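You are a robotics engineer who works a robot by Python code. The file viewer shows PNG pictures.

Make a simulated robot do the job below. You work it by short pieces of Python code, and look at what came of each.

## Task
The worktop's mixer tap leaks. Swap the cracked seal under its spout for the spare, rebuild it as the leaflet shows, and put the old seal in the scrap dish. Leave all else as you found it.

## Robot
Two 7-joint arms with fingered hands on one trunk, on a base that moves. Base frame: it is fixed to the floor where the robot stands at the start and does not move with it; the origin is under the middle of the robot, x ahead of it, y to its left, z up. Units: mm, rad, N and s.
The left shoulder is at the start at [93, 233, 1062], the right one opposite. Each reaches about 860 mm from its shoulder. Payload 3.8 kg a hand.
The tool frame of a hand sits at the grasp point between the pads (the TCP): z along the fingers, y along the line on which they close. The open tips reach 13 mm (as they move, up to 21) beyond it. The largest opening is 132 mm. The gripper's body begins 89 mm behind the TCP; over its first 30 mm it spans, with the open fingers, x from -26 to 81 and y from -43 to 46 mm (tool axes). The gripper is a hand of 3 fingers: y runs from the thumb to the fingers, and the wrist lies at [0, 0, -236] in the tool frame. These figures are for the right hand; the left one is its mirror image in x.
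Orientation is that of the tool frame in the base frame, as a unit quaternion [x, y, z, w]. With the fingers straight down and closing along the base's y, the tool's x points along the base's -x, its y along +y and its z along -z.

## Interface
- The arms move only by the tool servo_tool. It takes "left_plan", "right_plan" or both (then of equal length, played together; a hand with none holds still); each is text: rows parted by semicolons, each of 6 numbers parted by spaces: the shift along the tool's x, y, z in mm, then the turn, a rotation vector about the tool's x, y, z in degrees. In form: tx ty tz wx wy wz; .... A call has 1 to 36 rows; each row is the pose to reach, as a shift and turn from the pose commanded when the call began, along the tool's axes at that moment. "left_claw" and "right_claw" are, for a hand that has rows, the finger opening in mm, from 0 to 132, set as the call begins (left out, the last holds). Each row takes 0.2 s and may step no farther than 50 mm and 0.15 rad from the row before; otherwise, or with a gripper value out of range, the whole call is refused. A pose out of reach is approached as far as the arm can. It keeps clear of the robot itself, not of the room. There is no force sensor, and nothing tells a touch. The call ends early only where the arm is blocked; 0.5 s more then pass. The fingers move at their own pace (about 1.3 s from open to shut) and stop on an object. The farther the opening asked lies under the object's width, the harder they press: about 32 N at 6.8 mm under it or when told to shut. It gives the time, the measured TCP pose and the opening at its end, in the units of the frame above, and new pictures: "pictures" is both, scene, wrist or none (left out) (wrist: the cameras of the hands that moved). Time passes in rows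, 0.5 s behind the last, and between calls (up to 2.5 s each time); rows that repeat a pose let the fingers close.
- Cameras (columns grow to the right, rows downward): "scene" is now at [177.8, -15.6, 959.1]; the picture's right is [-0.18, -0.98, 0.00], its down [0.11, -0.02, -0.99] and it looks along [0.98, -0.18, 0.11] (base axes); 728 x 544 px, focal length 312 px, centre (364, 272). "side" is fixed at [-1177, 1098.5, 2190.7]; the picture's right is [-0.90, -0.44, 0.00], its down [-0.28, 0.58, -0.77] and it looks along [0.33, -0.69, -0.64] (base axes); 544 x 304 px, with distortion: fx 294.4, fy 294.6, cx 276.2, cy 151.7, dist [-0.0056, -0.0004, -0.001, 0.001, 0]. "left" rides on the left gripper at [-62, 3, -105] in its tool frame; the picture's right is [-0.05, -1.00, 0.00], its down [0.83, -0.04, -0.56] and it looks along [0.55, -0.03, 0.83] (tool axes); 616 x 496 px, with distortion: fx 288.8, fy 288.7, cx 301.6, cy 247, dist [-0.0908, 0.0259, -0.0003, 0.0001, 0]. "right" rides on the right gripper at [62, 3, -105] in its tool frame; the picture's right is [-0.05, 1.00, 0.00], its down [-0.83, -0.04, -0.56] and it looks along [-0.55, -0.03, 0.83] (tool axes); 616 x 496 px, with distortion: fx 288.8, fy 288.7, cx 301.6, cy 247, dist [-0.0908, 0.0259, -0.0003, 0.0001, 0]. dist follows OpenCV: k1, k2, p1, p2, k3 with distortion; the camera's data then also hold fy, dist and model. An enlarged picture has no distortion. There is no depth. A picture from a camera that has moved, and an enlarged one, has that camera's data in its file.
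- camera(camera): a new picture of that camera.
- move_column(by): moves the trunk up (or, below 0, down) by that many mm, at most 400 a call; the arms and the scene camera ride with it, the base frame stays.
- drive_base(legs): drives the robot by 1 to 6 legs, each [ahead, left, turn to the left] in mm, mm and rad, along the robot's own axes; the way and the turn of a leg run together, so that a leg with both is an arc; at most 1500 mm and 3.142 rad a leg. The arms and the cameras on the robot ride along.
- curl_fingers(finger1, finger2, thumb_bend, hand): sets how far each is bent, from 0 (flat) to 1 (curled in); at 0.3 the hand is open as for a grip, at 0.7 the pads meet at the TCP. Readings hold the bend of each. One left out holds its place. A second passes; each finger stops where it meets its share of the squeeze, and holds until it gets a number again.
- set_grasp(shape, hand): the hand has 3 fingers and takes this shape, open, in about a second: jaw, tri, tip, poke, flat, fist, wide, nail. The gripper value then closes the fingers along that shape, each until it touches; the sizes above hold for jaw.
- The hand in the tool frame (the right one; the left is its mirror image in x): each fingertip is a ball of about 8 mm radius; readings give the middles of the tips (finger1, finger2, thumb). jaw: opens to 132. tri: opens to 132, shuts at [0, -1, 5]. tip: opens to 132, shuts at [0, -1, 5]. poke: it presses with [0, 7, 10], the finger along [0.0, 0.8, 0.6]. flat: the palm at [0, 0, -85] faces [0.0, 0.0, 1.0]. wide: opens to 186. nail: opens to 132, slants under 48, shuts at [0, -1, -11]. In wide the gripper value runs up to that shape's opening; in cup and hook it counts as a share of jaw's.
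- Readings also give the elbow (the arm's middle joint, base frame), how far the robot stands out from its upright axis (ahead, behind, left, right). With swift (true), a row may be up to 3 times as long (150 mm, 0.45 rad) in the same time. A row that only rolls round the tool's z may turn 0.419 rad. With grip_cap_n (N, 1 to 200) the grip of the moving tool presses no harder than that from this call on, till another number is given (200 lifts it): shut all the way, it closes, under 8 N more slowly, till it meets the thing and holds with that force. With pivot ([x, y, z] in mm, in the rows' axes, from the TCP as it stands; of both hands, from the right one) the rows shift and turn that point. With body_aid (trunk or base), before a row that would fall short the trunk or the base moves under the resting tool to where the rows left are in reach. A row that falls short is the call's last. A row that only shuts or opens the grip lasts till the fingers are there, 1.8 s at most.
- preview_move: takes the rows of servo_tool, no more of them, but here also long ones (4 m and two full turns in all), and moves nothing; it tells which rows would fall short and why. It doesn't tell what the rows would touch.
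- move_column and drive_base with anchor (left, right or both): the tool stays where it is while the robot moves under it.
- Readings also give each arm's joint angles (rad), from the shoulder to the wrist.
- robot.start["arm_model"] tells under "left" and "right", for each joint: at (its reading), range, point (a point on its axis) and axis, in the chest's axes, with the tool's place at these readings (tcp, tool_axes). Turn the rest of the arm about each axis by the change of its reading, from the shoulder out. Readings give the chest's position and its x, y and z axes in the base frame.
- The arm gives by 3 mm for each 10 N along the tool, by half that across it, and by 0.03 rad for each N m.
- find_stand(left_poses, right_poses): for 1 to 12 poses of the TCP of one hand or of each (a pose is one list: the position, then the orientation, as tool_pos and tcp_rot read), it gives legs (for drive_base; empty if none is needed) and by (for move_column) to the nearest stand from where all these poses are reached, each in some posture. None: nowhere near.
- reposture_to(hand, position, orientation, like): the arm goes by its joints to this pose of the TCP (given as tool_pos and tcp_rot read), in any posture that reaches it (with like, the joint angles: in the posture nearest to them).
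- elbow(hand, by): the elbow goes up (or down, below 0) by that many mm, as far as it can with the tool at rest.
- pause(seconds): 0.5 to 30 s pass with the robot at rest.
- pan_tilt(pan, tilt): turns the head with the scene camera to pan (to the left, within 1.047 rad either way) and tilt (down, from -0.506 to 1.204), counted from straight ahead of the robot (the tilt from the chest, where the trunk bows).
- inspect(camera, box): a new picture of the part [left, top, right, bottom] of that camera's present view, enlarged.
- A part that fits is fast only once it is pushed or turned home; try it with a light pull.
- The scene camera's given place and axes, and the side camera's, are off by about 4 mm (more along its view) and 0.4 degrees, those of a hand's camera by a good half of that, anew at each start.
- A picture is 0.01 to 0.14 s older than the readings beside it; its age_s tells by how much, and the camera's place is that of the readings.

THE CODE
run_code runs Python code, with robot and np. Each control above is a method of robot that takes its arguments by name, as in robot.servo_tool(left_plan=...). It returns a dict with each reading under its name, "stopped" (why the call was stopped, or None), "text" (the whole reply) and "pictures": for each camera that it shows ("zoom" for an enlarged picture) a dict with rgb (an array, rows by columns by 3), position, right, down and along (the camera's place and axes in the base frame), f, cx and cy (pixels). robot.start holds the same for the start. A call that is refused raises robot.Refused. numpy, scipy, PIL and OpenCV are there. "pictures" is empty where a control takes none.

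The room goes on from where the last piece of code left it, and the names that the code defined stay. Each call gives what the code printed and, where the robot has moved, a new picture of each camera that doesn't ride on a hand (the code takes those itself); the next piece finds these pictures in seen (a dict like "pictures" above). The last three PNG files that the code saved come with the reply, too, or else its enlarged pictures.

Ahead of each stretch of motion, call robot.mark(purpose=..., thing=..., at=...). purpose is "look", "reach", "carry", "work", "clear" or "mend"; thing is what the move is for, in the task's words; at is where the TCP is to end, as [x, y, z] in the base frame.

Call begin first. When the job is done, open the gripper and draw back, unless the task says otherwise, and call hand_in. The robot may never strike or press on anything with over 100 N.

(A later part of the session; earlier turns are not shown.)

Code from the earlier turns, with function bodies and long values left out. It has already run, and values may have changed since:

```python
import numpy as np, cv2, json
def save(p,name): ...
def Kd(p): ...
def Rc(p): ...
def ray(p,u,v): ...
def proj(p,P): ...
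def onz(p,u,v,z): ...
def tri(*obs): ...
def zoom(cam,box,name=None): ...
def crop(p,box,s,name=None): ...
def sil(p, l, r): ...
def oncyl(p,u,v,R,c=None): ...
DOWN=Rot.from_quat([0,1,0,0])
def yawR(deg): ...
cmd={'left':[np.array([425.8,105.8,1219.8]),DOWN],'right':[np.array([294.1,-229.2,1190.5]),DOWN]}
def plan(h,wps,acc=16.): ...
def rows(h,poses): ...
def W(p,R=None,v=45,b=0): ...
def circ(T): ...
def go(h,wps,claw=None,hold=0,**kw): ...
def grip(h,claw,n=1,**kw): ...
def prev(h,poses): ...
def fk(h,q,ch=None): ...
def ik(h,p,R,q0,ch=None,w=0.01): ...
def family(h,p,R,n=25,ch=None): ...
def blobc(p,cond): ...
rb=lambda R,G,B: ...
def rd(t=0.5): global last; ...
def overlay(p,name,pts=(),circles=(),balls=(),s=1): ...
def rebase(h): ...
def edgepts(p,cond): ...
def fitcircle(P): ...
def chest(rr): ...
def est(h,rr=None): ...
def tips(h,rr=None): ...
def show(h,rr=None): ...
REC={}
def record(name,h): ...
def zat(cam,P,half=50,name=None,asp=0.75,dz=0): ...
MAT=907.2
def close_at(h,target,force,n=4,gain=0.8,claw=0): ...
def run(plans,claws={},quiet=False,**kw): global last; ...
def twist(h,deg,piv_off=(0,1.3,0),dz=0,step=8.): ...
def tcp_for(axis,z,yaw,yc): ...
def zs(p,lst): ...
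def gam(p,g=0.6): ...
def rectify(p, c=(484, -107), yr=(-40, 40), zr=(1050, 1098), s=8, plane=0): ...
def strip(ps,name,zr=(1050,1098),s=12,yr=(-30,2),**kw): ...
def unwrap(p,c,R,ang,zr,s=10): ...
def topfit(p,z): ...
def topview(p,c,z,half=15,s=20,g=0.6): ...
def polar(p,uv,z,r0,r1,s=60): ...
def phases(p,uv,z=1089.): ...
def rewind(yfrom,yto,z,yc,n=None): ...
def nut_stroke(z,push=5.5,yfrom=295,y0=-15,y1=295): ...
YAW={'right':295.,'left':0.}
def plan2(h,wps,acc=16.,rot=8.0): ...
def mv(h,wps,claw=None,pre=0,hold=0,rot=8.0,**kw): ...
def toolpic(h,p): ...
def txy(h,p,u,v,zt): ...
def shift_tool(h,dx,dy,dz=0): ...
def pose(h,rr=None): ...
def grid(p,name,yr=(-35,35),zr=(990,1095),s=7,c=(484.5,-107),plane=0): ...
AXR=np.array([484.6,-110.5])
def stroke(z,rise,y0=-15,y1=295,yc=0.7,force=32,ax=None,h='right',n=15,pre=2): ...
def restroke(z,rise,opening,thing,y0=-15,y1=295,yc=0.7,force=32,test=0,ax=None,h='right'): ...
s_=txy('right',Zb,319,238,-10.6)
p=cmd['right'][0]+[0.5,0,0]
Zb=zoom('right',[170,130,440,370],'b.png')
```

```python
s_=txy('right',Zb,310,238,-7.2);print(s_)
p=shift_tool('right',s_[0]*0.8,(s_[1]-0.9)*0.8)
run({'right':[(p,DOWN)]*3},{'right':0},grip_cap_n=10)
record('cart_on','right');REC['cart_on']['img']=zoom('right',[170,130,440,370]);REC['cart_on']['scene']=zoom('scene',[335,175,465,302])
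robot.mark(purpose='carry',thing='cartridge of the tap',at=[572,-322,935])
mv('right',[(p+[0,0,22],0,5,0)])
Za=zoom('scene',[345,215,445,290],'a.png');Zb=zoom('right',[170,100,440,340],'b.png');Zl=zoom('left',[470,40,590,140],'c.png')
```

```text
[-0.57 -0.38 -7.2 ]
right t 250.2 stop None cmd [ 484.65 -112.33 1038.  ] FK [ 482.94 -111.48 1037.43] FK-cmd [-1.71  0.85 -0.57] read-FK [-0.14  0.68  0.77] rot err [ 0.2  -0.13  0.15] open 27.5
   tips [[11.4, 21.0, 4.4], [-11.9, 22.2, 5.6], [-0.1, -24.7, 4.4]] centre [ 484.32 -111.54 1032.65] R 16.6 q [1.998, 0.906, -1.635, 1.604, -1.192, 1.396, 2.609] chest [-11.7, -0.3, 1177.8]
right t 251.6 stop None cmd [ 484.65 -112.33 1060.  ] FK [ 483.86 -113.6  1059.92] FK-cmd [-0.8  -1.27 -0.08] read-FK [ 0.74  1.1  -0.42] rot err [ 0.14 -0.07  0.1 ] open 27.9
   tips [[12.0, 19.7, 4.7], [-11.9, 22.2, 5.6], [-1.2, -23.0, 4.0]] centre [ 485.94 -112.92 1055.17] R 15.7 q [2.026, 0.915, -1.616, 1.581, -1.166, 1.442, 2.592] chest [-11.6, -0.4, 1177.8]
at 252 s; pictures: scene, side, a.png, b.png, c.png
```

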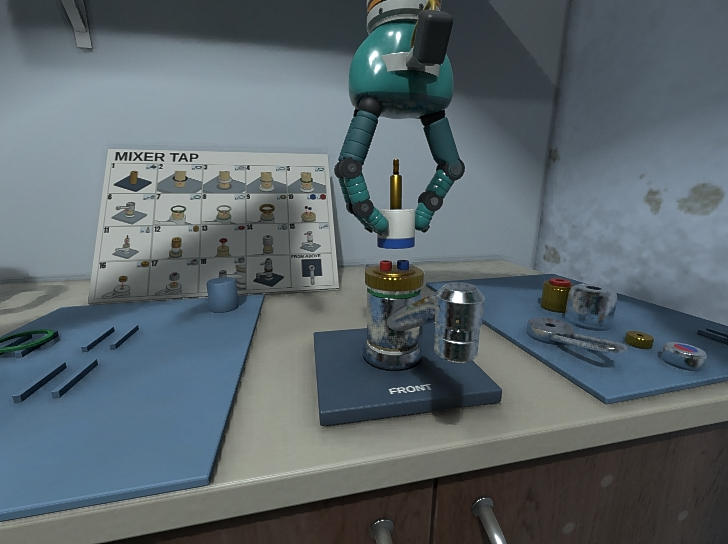

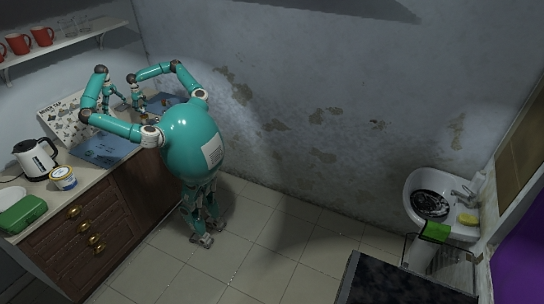

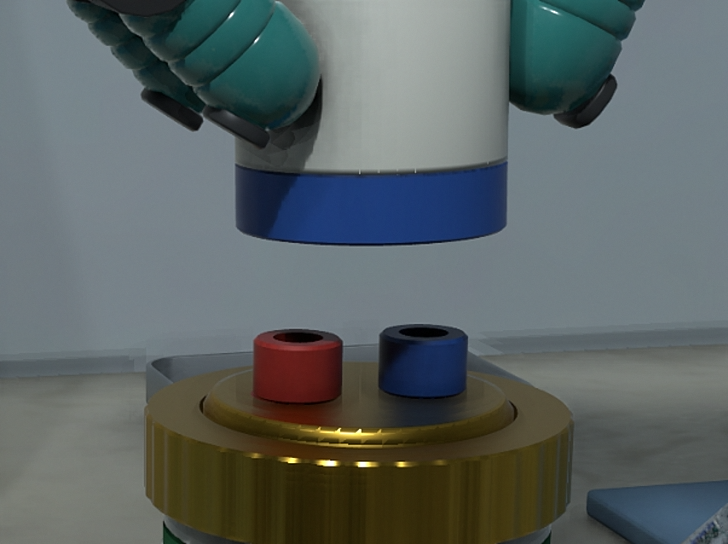

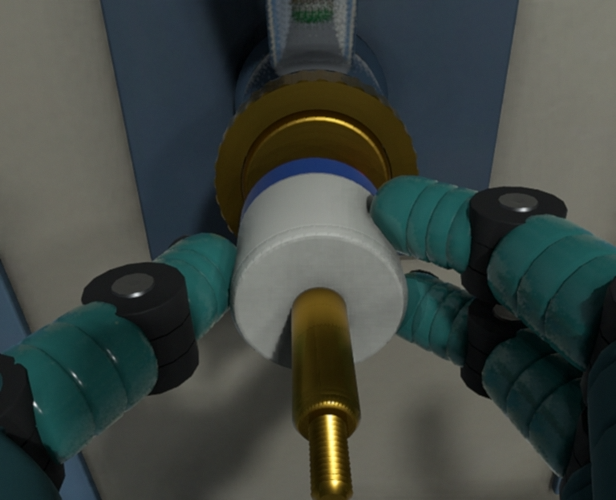

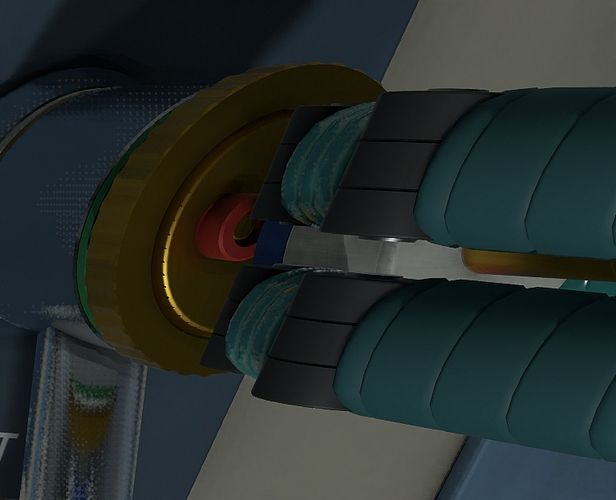

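```python
import inspect as _i
print(cmd, YAW)
p=robot.camera(camera='scene')
save(p['pictures']['scene']['rgb'],'sc.png') if False else None
from PIL import Image
Image.fromarray(p['pictures']['scene']['rgb']).save('sc.png')
p=robot.camera(camera='right')
Image.fromarray(p['pictures']['right']['rgb']).save('rc.png')
p=robot.camera(camera='side')
Image.fromarray(p['pictures']['side']['rgb']).save('side.png')
```

```text
{'left': [array([ 425.8,  105.8, 1219.8]), Rotation.from_matrix(array([[-1.,  0.,  0.],
                            [ 0.,  1.,  0.],
                            [ 0.,  0., -1.]]))], 'right': [array([ 484.65, -112.33, 1060.  ]), Rotation.from_matrix(array([[-1.,  0.,  0.],
                            [ 0.,  1.,  0.],
                            [ 0.,  0., -1.]]))]} {'right': 0, 'left': 0.0}
at 252 s; pictures: sc.png, rc.png, side.png
```

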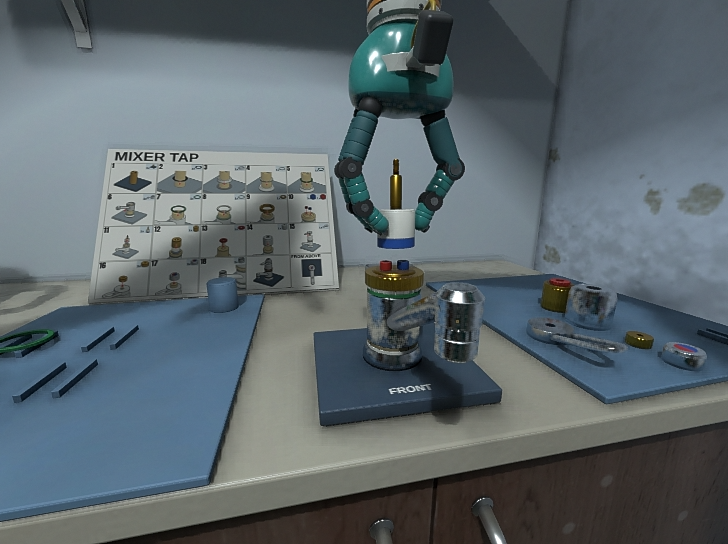

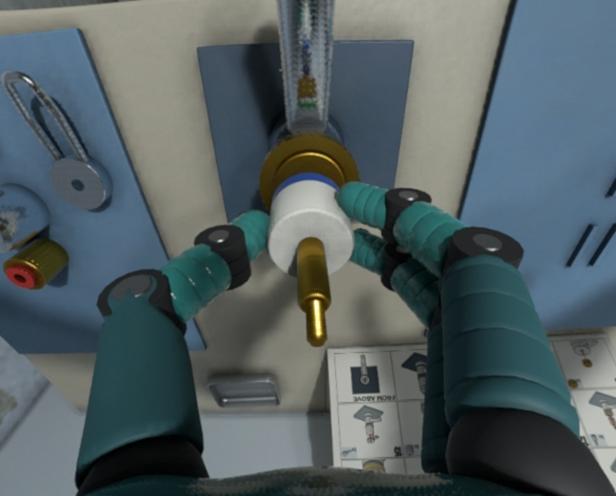

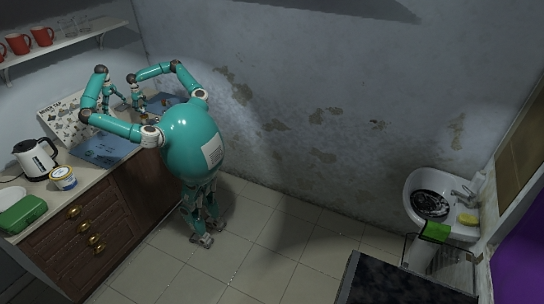

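```python
zoom('scene',[88,145,218,242],'l1.png');zoom('scene',[210,145,345,245],'l2.png');zoom('scene',[345,195,445,300],'c.png')
```

```text
at 252 s; pictures: l1.png, l2.png, c.png
```

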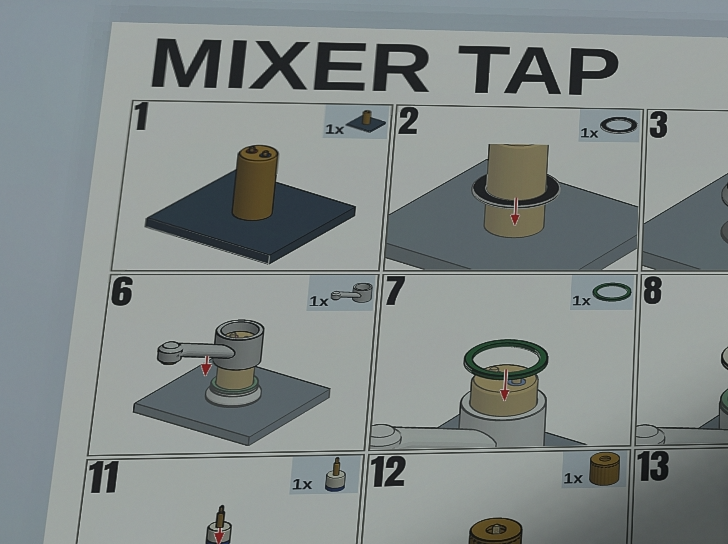

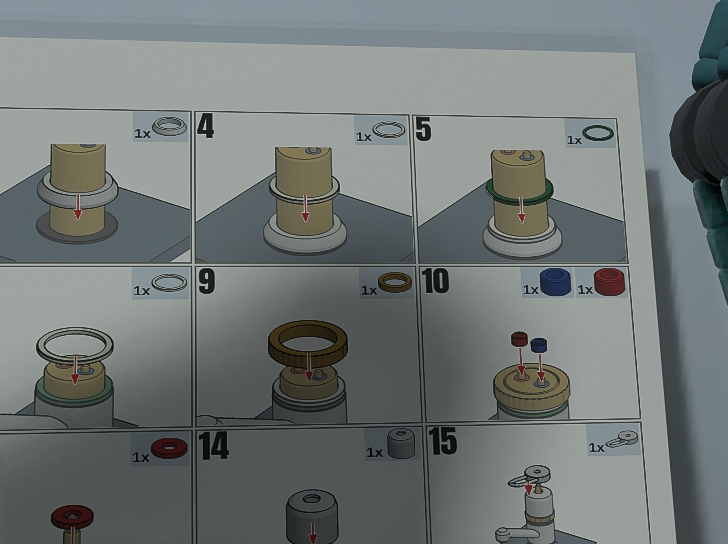

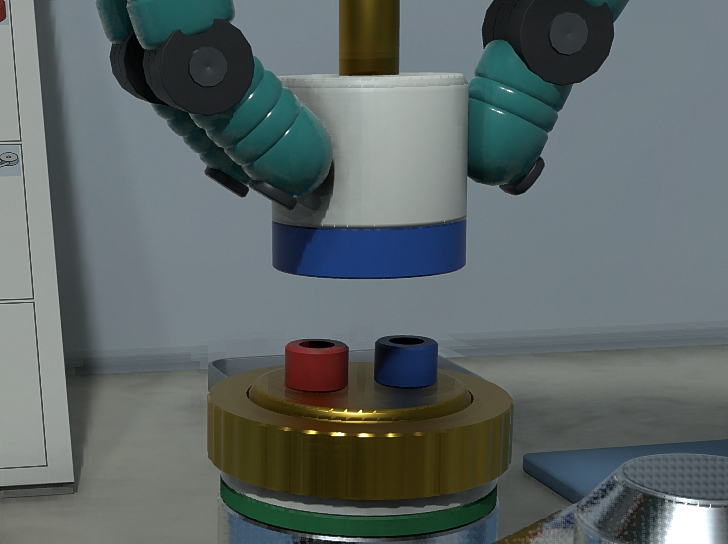

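```python
pr=robot.camera(camera='right')['pictures']['right']
for uv in [(77,32),(140,190),(204,350)]: print(onz(pr,*uv,MAT))
ps=robot.camera(camera='scene')['pictures']['scene']
for uv in [(605,399),(500,332),(432,287)]: print(onz(ps,*uv,MAT-1.2))
z=zoom('scene',[350,250,500,375],'c.png')
zl=robot.camera(camera='left')['pictures']['left'];save(zl,'lc.png')
print({k:(v['cmd'],v['fk'],v['c'],v['opening']) for k,v in REC.items() if 'cart' in k and 'cmd' in v})
```

```text
[ 391.15 -276.43  907.2 ]
[ 519.54 -271.08  907.2 ]
[ 766.86 -268.    907.2 ]
[ 392.73 -275.49  906.  ]
[ 533.19 -268.09  906.  ]
[ 737.56 -262.02  906.  ]
{'cart_on': (array([ 484.65, -112.33, 1038.  ]), array([ 482.94, -111.48, 1037.43]), array([ 484.32, -111.54, 1032.65]), 27.5)}
at 252 s; pictures: c.png, lc.png
```

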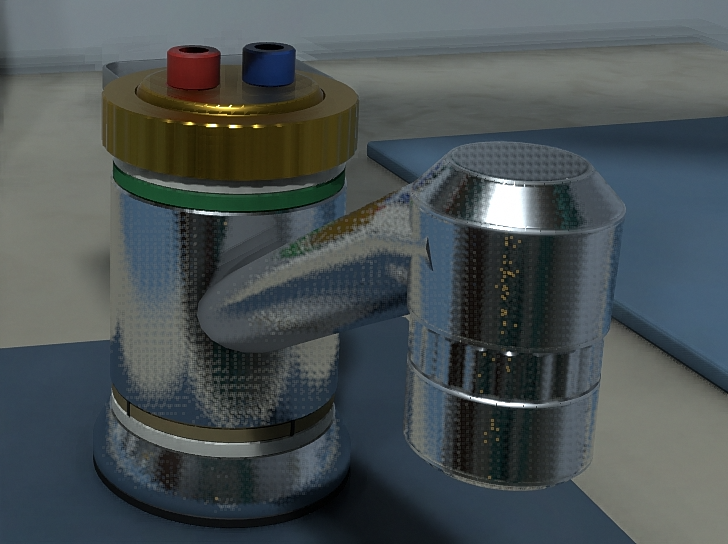

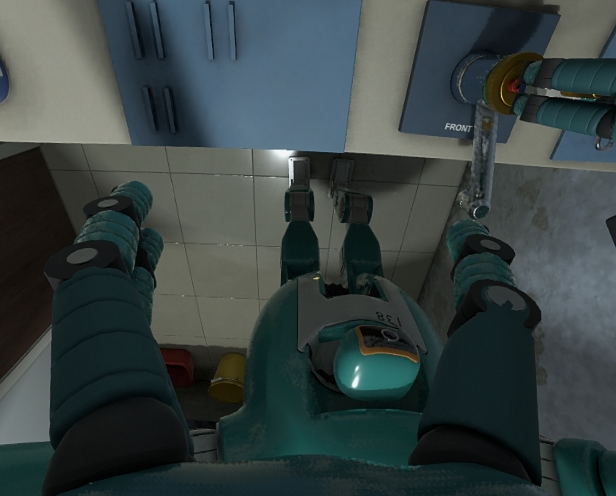

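```python
robot.mark(purpose='carry',thing='cartridge',at=[572,-312,934])
rr=mv('right',[((497,-165,1062),0,45,35),((572,-312,985),0,45,30),((572,-312,945),0,25,0),((572,-312,934.3),0,7,0)],pictures='wrist')
a=zoom('right',[170,130,440,370],'a.png');zat('scene',[560,-330,930],60,'b.png')
```

```text
right t 254.0 stop None cmd [ 572.  -312.   934.3] FK [ 572.22 -311.35  934.78] FK-cmd [0.22 0.65 0.48] read-FK [0.38 0.05 0.92] rot err [ 0.11 -0.03  0.08] open 27.9
   tips [[12.0, 19.7, 4.7], [-11.4, 22.4, 4.9], [0.6, -23.8, 4.0]] centre [ 574.34 -311.19  930.26] R 16.1 q [1.703, 1.033, -1.696, 1.192, -1.26, 1.304, 2.018] chest [-11.7, 0.3, 1178.6]
at 254 s; pictures: scene, side, a.png, b.png
```

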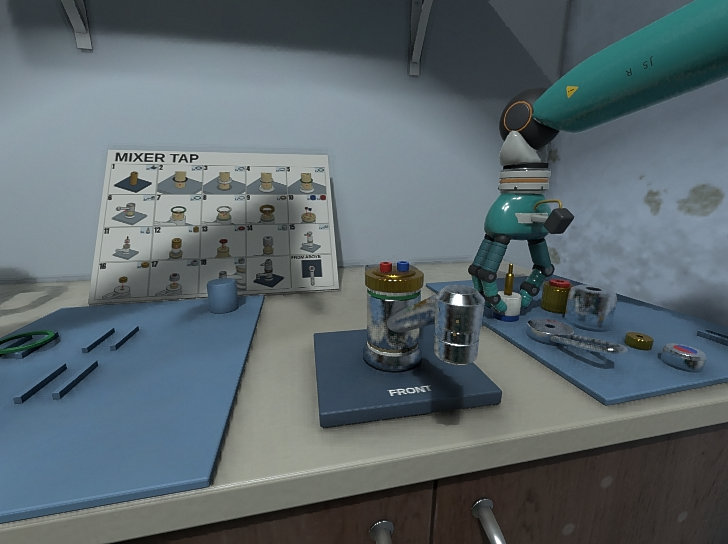

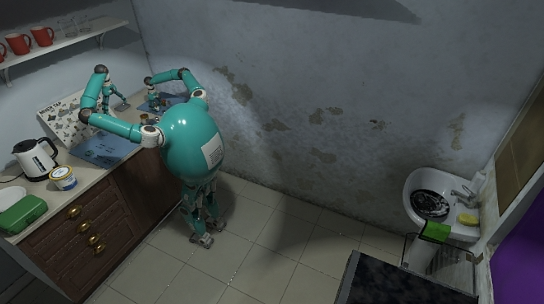

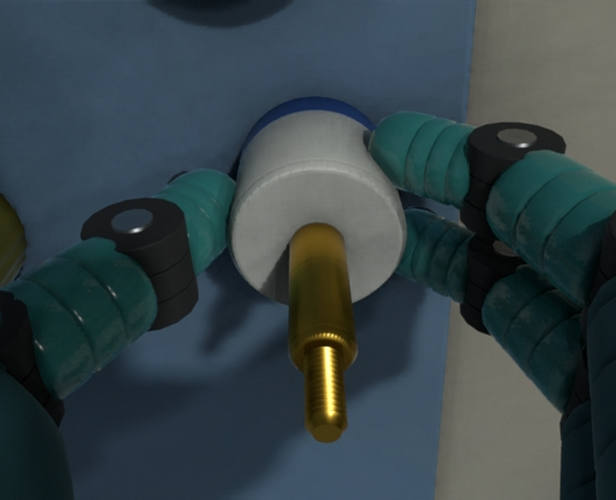

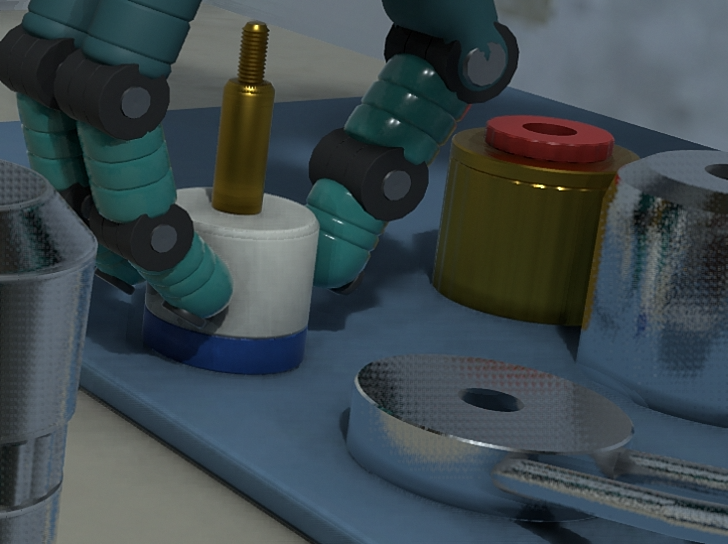

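```python
record('cart_off','right');REC['cart_off']['img']=a
print({k:v.get('opening') for k,v in REC.items()})
robot.mark(purpose='reach',thing='brass ring nut',at=[AXR[0],AXR[1],1012])
p1,_=tcp_for(AXR,1040,-15,0.7)
rr=mv('right',[((572,-312,1035),0,45,30),((p1[0],p1[1]-25,1055),-15,45,25),(p1,-15,20,0)],claw=66,pre=2,pictures='wrist')
a=zoom('right',[170,130,440,370],'a.png');b=zoom('scene',[335,215,465,312],'b.png')
zat('scene',[560,-330,930],60,'c.png')
```

```text
{'cap_on': 23.7, 'cap_off': 23.3, 'nut_on': 19.1, 'lever_on': 41.6, 'nut_off': 15.3, 'lever_off': 41.7, 'dome_on': 49.0, 'dome_off': 46.0, 'sleeve_on': 35.8, 'sleeve_off': 33.4, 'cart_on': 27.5, 'cart_off': 27.9}
right t 257.9 stop None cmd [ 484.42 -111.18 1040.  ] FK [ 482.38 -111.53 1039.97] FK-cmd [-2.03 -0.36 -0.03] read-FK [0.92 0.23 0.93] rot err [ 0.14  0.02 -0.14] open 65.4
   tips [[11.4, 41.0, 4.8], [-11.8, 40.6, 5.0], [0.1, -41.9, 4.3]] centre [ 481.97 -111.14 1035.3 ] R 34.2 q [2.012, 0.906, -1.656, 1.604, -1.175, 1.388, 2.869] chest [-11.4, 0.3, 1178.4]
at 258 s; pictures: scene, side, a.png, b.png, c.png
```

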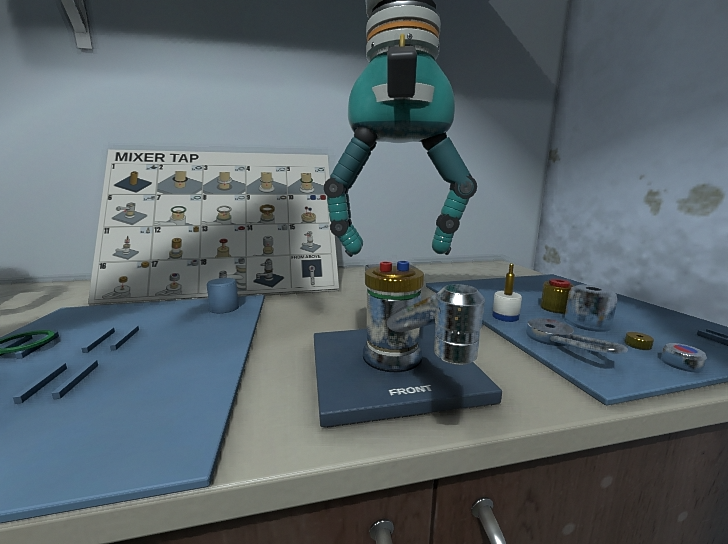

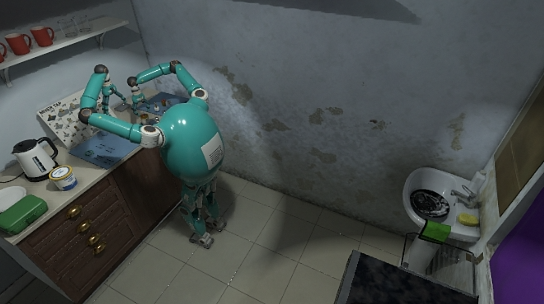

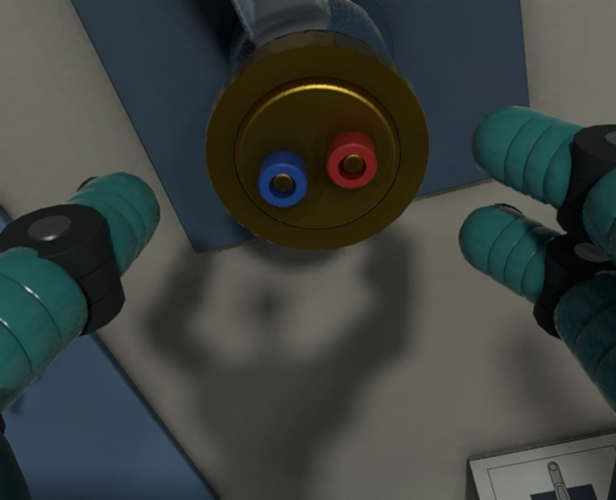

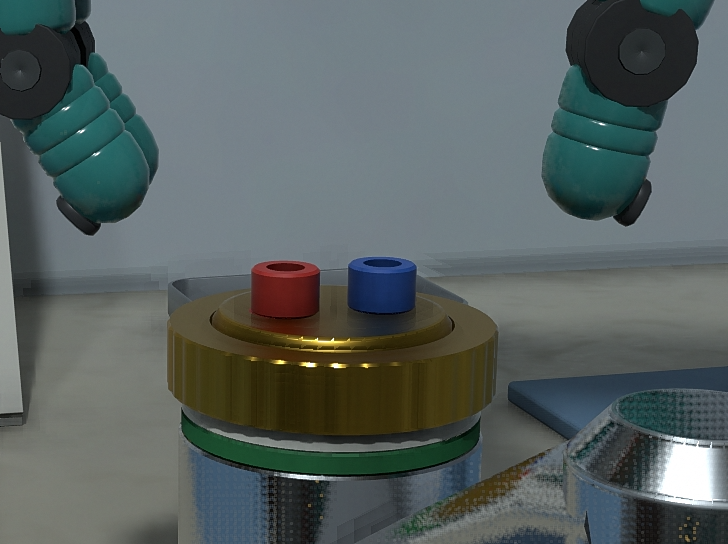

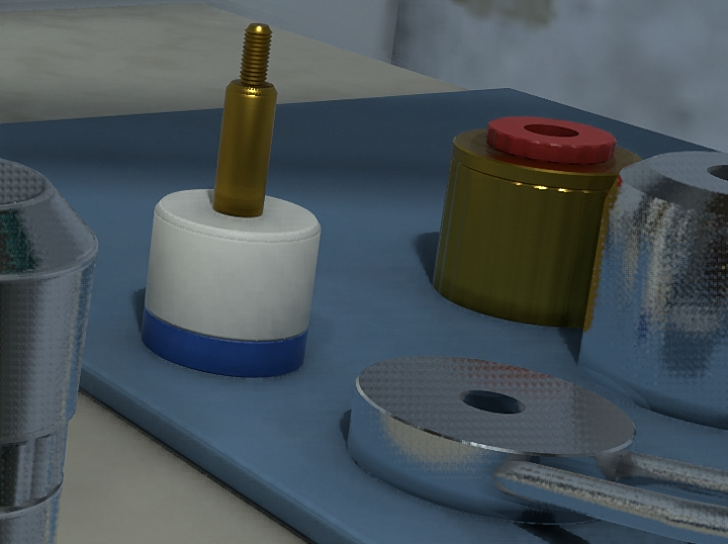

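```python
def cfit(P):
    P=np.array(P)[:,:2];A=np.c_[2*P,np.ones(len(P))];s=np.linalg.lstsq(A,(P**2).sum(1),rcond=None)[0]
    return s[:2],np.sqrt(s[2]+s[0]**2+s[1]**2)
P,R=est('right')
for pts,zf in [([(206,148),(429,145),(320,249),(240,221),(397,219)],1009.5),([(234,155),(400,152),(318,229),(317,77)],1009.5)]:
    c,r=cfit([txy('right',a,u,v,P[2]-zf) for u,v in pts]);print(c,r,P+R.apply([c[0],c[1],P[2]-zf]))
REC['ring_img0']=(a,b)
grid(b,'g.png',yr=(-40,40),zr=(975,1025),s=10)
```

```text
[-0.89  2.03] 28.29980074320888 [ 483.77 -109.73 1009.5 ]
[-1.24  1.81] 21.14388595801024 [ 484.05 -110.04 1009.5 ]
at 258 s; pictures: g.png
```

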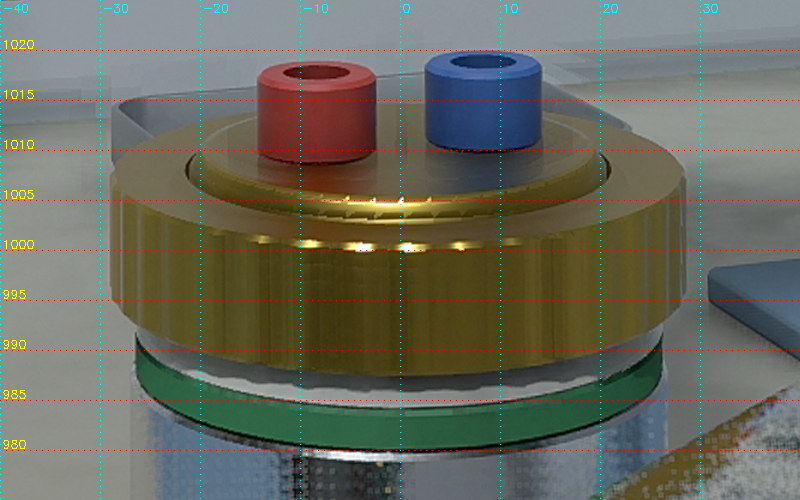

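```python
zs=zoom('scene',[350,250,500,375]);zl=zoom('left',[440,30,600,230])
print(zs['position'],zl['position'])
# head top centre by triangulation
save(zl,'zl.png')
ax=np.array([484.5,-107]);d=np.array([352,-101.])-ax;d/=np.linalg.norm(d)
balls=[np.r_[ax+d*r,z] for r,z in [(30,966),(50,975),(75,986),(100,997)]]
overlay(zs,'o.png',pts=balls,balls=balls)
```

```text
[ 200.8  -18.8 1084.4] [ 489.8  108.3 1325.7]
at 258 s; pictures: zl.png, o.png
```

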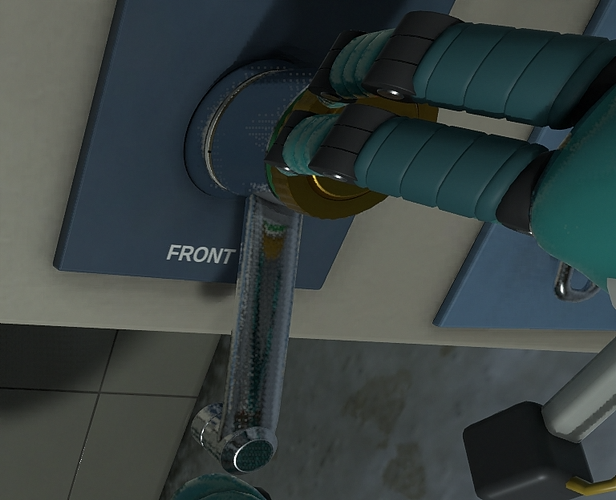

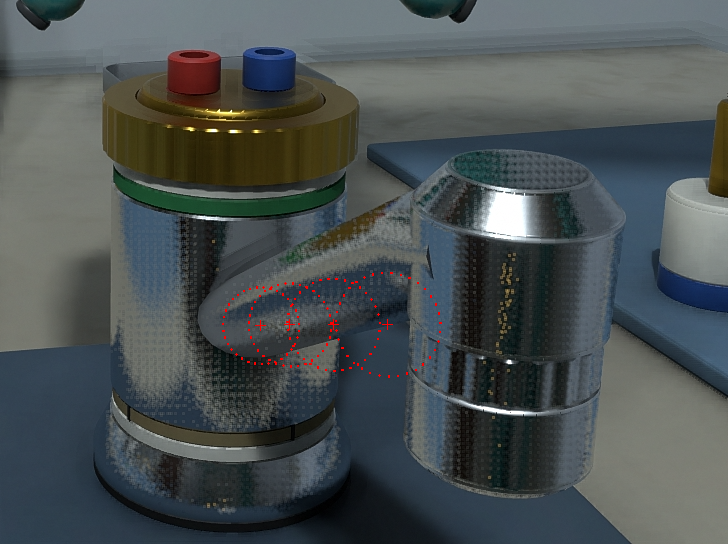

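```python
from scipy.optimize import least_squares
def rdir(p,u,v):
    o=ray(p,u,v)
    return np.array(o[1] if isinstance(o,tuple) else o).ravel()
head=onz(zs,521,171,1030);print('head top',head)
d=(head[:2]-ax);print(np.linalg.norm(d));d/=np.linalg.norm(d);print(d)
top=[(300,243),(350,219),(408,196)];bot=[(290,345),(340,330),(405,311)]
def res(x):
    A=np.r_[ax+d*26.5,x[0]];e=np.r_[d*np.cos(x[1]),np.sin(x[1])];o=[]
    for u,v in top+bot:
        w=rdir(zs,u,v);n=np.cross(w,e);n/=np.linalg.norm(n);o.append(abs((A-zs['position'])@n)-x[2])
    return o
s=least_squares(res,[968,0.5,10]);print(s.x,np.degrees(s.x[1]),s.fun)
for r in (35,40,45,50,55,60): print(r,s.x[0]+(r-26.5)*np.tan(s.x[1])+s.x[2]/np.cos(s.x[1])+1.2)
```

```text
head top [ 358.   -108.01 1030.  ]
126.50868012378723
[-1.   -0.01]
[968.49   0.51   8.69] 29.05939681363395 [ 0.23  0.22 -0.45  0.28 -0.02 -0.26]
35 984.3560519160077
40 987.1343770498903
45 989.9127021837729
50 992.6910273176555
55 995.4693524515382
60 998.2476775854207
at 258 s; pictures: none, as the robot has not moved
```

```python
ZR=1010.5
mv('right',[(tcp_for(AXR,ZR,-15,0.7)[0]+[0.6,0.6,0],-15,14,0)])
robot.mark(purpose='work',thing='brass ring nut',at=[AXR[0],AXR[1],ZR+1.3])
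run({'right':[tcp_for(AXR,ZR,-15,0.7)]},{'right':0},grip_cap_n=32)
record('ring_on','right')
a1=zoom('right',[170,130,440,370],'a.png');b1=zoom('scene',[335,225,465,322],'b.png')
ps=[tcp_for(AXR,ZR+0.3*t,-15+t*75,0.7) for t in (0.08,0.25,0.5,0.75,1)]
run({'right':ps});YAW['right']=60
b2=zoom('scene',[335,225,465,322],'c.png');a2=zoom('right',[170,130,440,370])
save(dict(rgb=np.hstack([a1['rgb'],a2['rgb']])),'a.png')
```

```text
right t 258.8 stop None cmd [ 485.02 -110.58 1010.5 ] FK [ 483.88 -110.26 1010.93] FK-cmd [-1.14  0.31  0.43] read-FK [0.42 0.46 1.07] rot err [ 0.12  0.06 -0.07] open 65.4
   tips [[11.4, 41.0, 4.8], [-11.8, 40.6, 5.0], [0.1, -41.9, 4.3]] centre [ 483.47 -109.87 1006.26] R 34.2 q [1.969, 0.888, -1.674, 1.614, -1.213, 1.339, 2.882] chest [-11.3, 0.2, 1178.4]
right t 259.9 stop None cmd [ 484.42 -111.18 1010.5 ] FK [ 484.37 -110.6  1011.29] FK-cmd [-0.05  0.57  0.79] read-FK [-0.07  0.5   0.81] rot err [ 0.25 -0.04 -0.17] open 49.6
   tips [[11.9, 31.6, 5.1], [-12.4, 33.5, 4.4], [-0.4, -34.0, 3.6]] centre [ 487.14 -110.92 1006.97] R 26.5 q [1.969, 0.89, -1.674, 1.614, -1.213, 1.337, 2.882] chest [-11.4, 0.2, 1178.4]
right t 261.4 stop None cmd [ 485.21 -110.85 1010.8 ] FK [ 485.14 -112.64 1012.78] FK-cmd [-0.06 -1.79  1.98] read-FK [-0.54  0.44 -1.68] rot err [ 0.27 -0.21  0.02] open 48.5
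   tips [[12.3, 30.8, 4.8], [-11.8, 33.1, 5.3], [-0.3, -33.2, 4.0]] centre [ 486.08 -109.97 1008.07] R 25.8 q [1.892, 0.897, -1.555, 1.614, -1.283, 1.41, 1.592] chest [-11.6, -0.6, 1179.1]
at 261 s; pictures: scene, side, b.png, c.png, a.png
```

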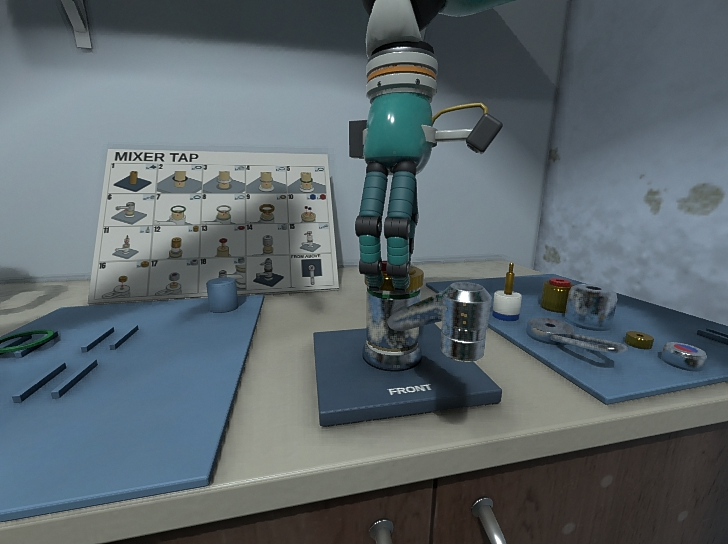

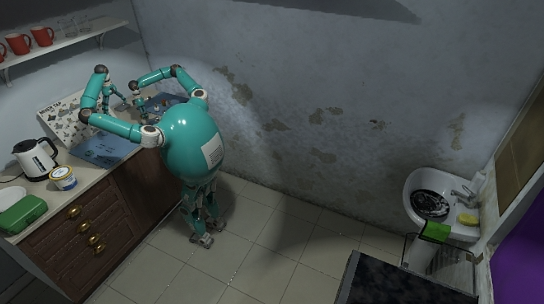

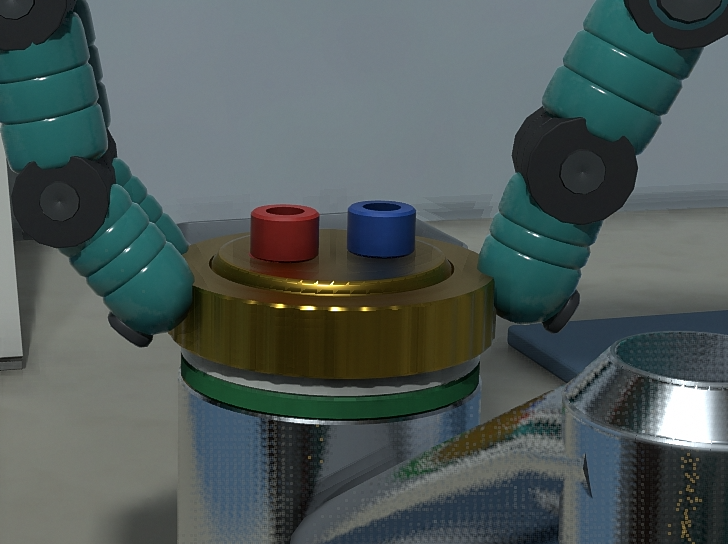

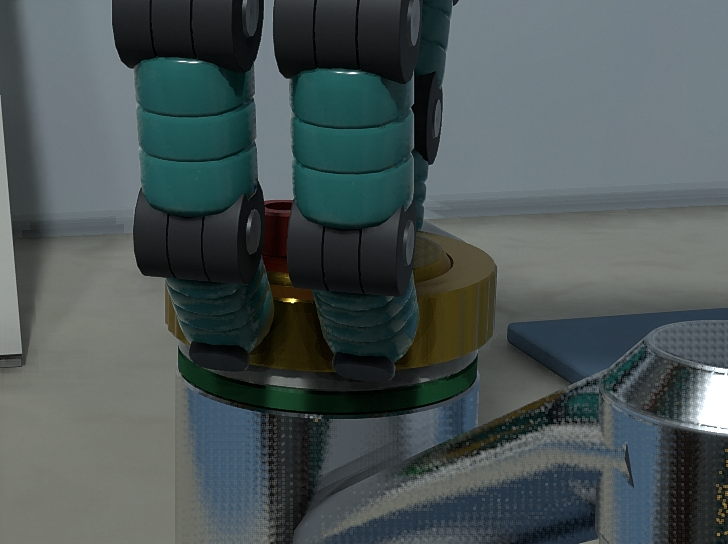

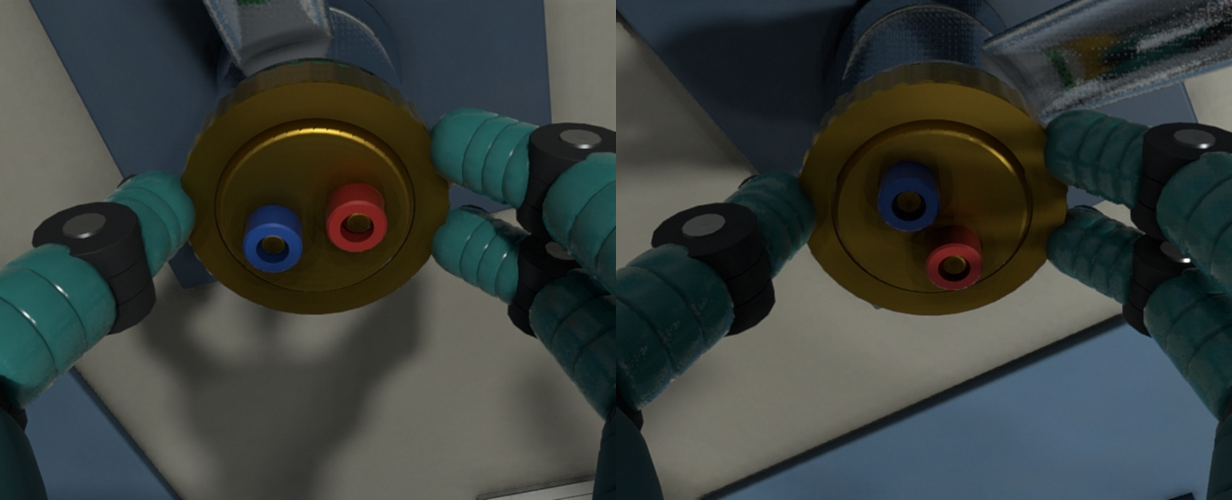

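```python
n=11
ps=[tcp_for(AXR,ZR+0.3+1.0*t,60+t*235,0.7) for t in np.interp(np.arange(1,n+2)/(n+1),[0,1/(n+1),2/(n+1),1],[0,0.5/(n+1),1.4/(n+1),1])]
run({'right':ps});YAW['right']=295
b3=zoom('scene',[335,225,465,322],'c.png');a3=zoom('right',[170,130,440,370],'a.png')
strip([b1,b3],'s.png',zr=(980,1022),s=14,yr=(-5,36))
```

```text
right t 264.1 stop None cmd [ 483.97 -110.8  1011.8 ] FK [ 484.04 -110.21 1013.82] FK-cmd [0.08 0.59 2.02] read-FK [ 1.76  0.31 -0.92] rot err [ 0.24 -0.46 -0.08] open 48.1
   tips [[12.3, 30.8, 4.8], [-11.8, 33.1, 5.3], [-0.3, -33.2, 4.0]] centre [ 485.72 -112.47 1009.21] R 25.8 q [1.723, 0.873, -1.299, 1.618, -1.426, 1.571, -2.464] chest [-12.0, -0.1, 1179.1]
at 264 s; pictures: scene, side, c.png, a.png, s.png
```

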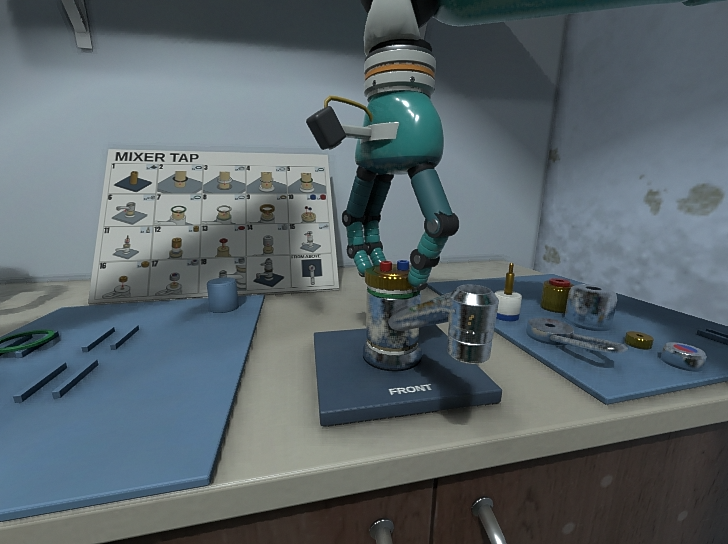

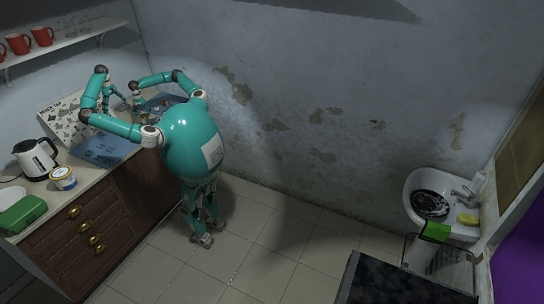

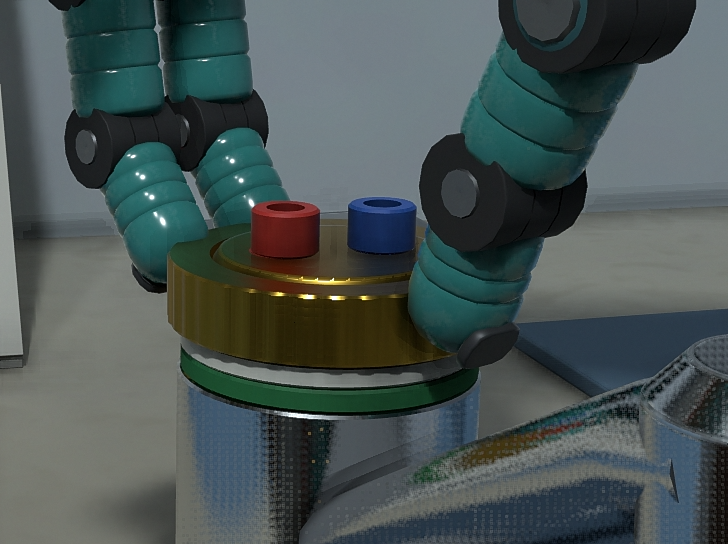

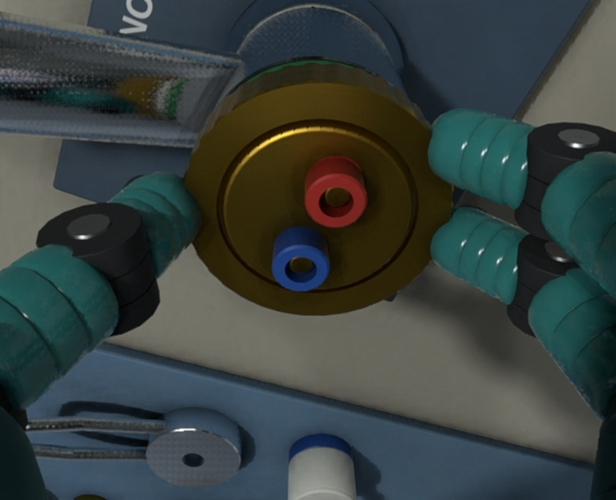

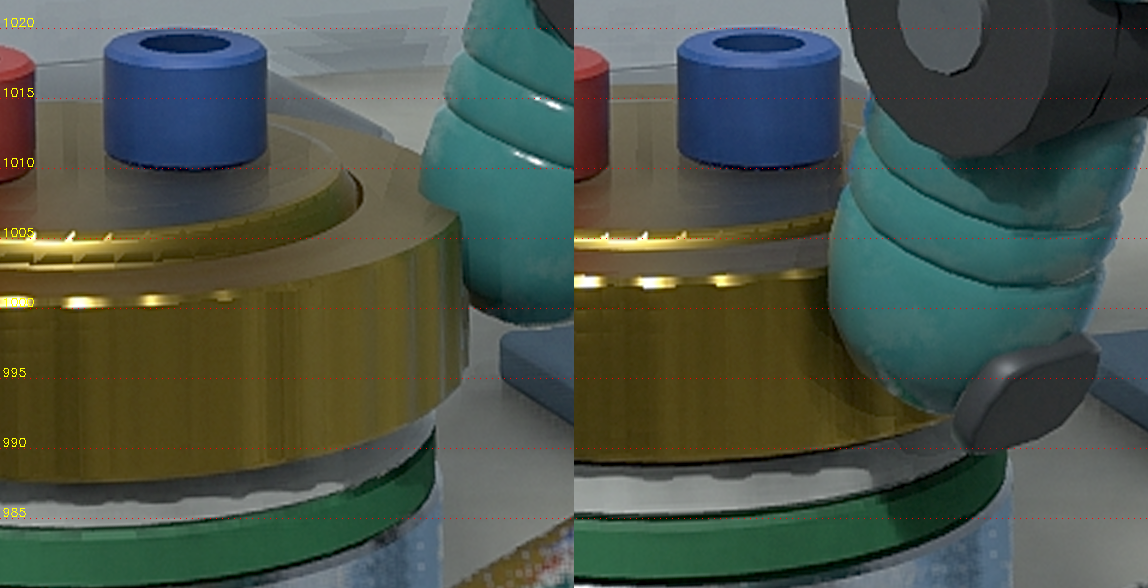

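```python
restroke(ZR+1.3,1.3,64,'brass ring nut')
b4=zoom('scene',[335,225,465,322])
restroke(ZR+2.6,1.3,64,'brass ring nut',test=3.5)
b5=zoom('scene',[335,225,465,322],'c.png');a5=zoom('right',[170,130,440,370],'a.png')
strip([b3,b4,b5],'s.png',zr=(975,1022),s=12,yr=(-32,2))
```

```text
right t 273.2 stop None cmd [ 483.97 -110.8  1013.1 ] FK [ 483.86 -110.73 1011.55] FK-cmd [-0.1   0.07 -1.55] read-FK [-0.06  2.03  0.75] rot err [ 0.27 -0.08  0.2 ] open 49.1
   tips [[12.0, 32.2, 5.2], [-11.6, 33.5, 4.9], [0.1, -32.7, 3.5]] centre [ 485.56 -111.62 1007.05] R 25.9 q [1.703, 0.866, -1.276, 1.613, -1.435, 1.588, -2.47] chest [-11.7, -0.6, 1177.9]
right t 282.8 stop None cmd [ 483.97 -110.8  1017.9 ] FK [ 484.46 -109.38 1015.77] FK-cmd [ 0.49  1.41 -2.13] read-FK [ 1.04  0.08 -0.37] rot err [ 0.25 -0.05  0.26] open 48.6
   tips [[12.1, 31.1, 4.8], [-12.2, 32.3, 4.8], [-0.2, -32.8, 2.9]] centre [ 485.68 -110.54 1011.63] R 25.4 q [1.716, 0.867, -1.283, 1.611, -1.426, 1.587, -2.471] chest [-10.9, -0.1, 1179.4]
at 283 s; pictures: scene, side, c.png, a.png, s.png
```

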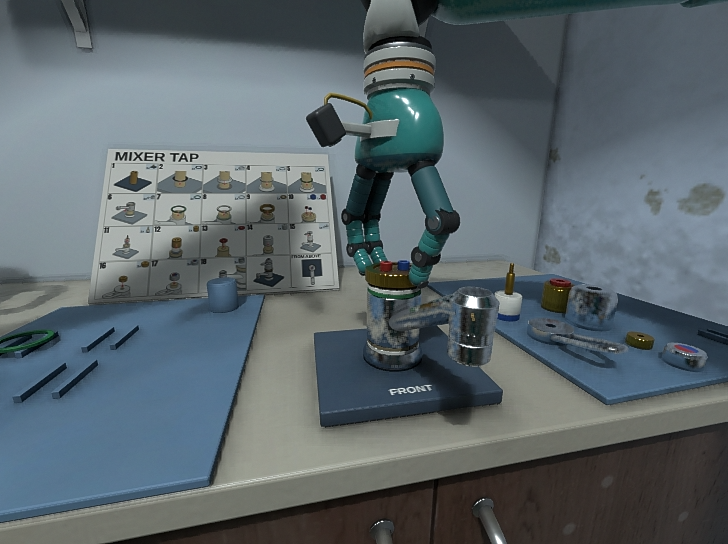

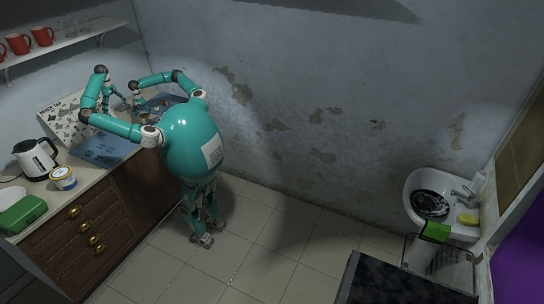

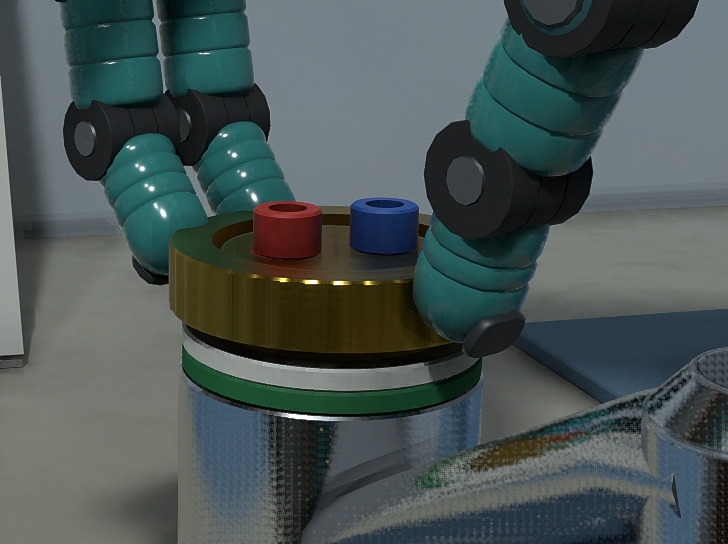

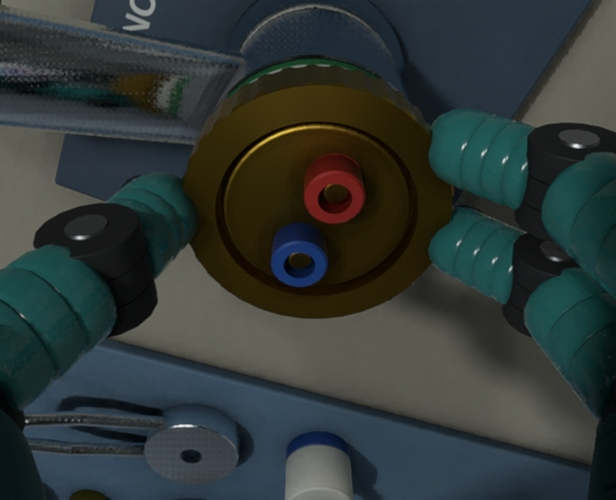

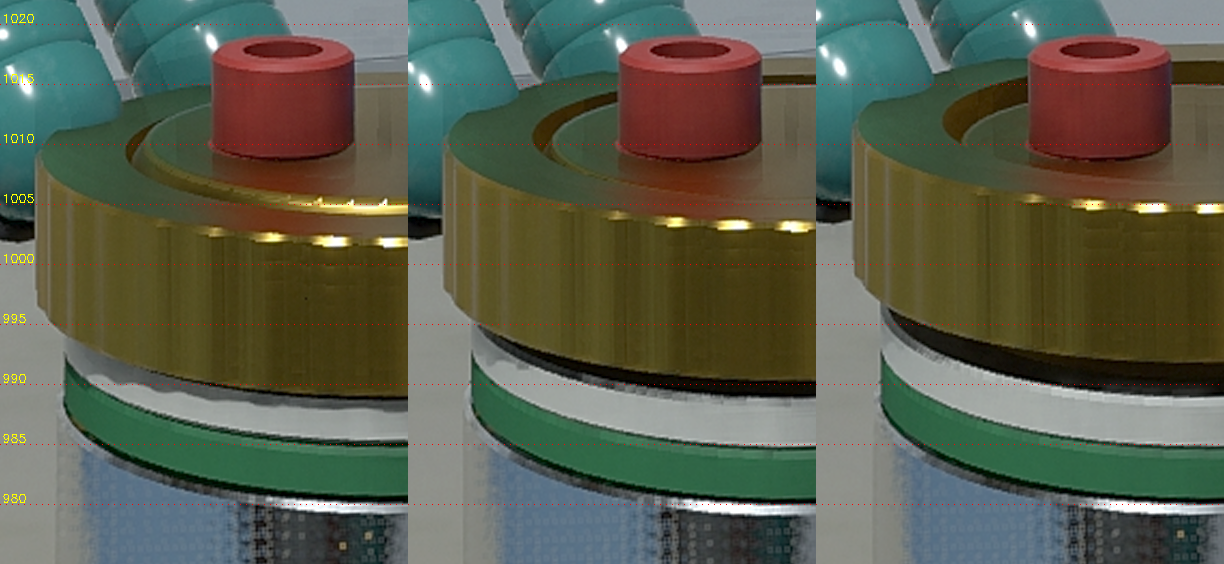

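```python
restroke(ZR+3.9,0.7,64,'brass ring nut',y0=-15,y1=125,force=18,test=4)
b6=zoom('scene',[335,225,465,322],'c.png');a6=zoom('right',[170,130,440,370],'a.png')
strip([b5,b6],'s.png',zr=(975,1025),s=10,yr=(-32,32))
```

```text
right t 289.8 stop None cmd [ 485.17 -110.1  1019.1 ] FK [ 486.73 -111.95 1014.31] FK-cmd [ 1.56 -1.85 -4.79] read-FK [ 0.57 -0.35  0.09] rot err [-0.12 -0.26  0.06] open 49.2
   tips [[11.8, 32.1, 5.1], [-12.1, 32.9, 4.8], [-0.5, -33.1, 3.9]] centre [ 485.41 -111.43 1009.68] R 25.9 q [1.822, 0.887, -1.445, 1.607, -1.344, 1.487, 0.475] chest [-10.9, -0.2, 1178.4]
at 290 s; pictures: scene, side, c.png, a.png, s.png
```

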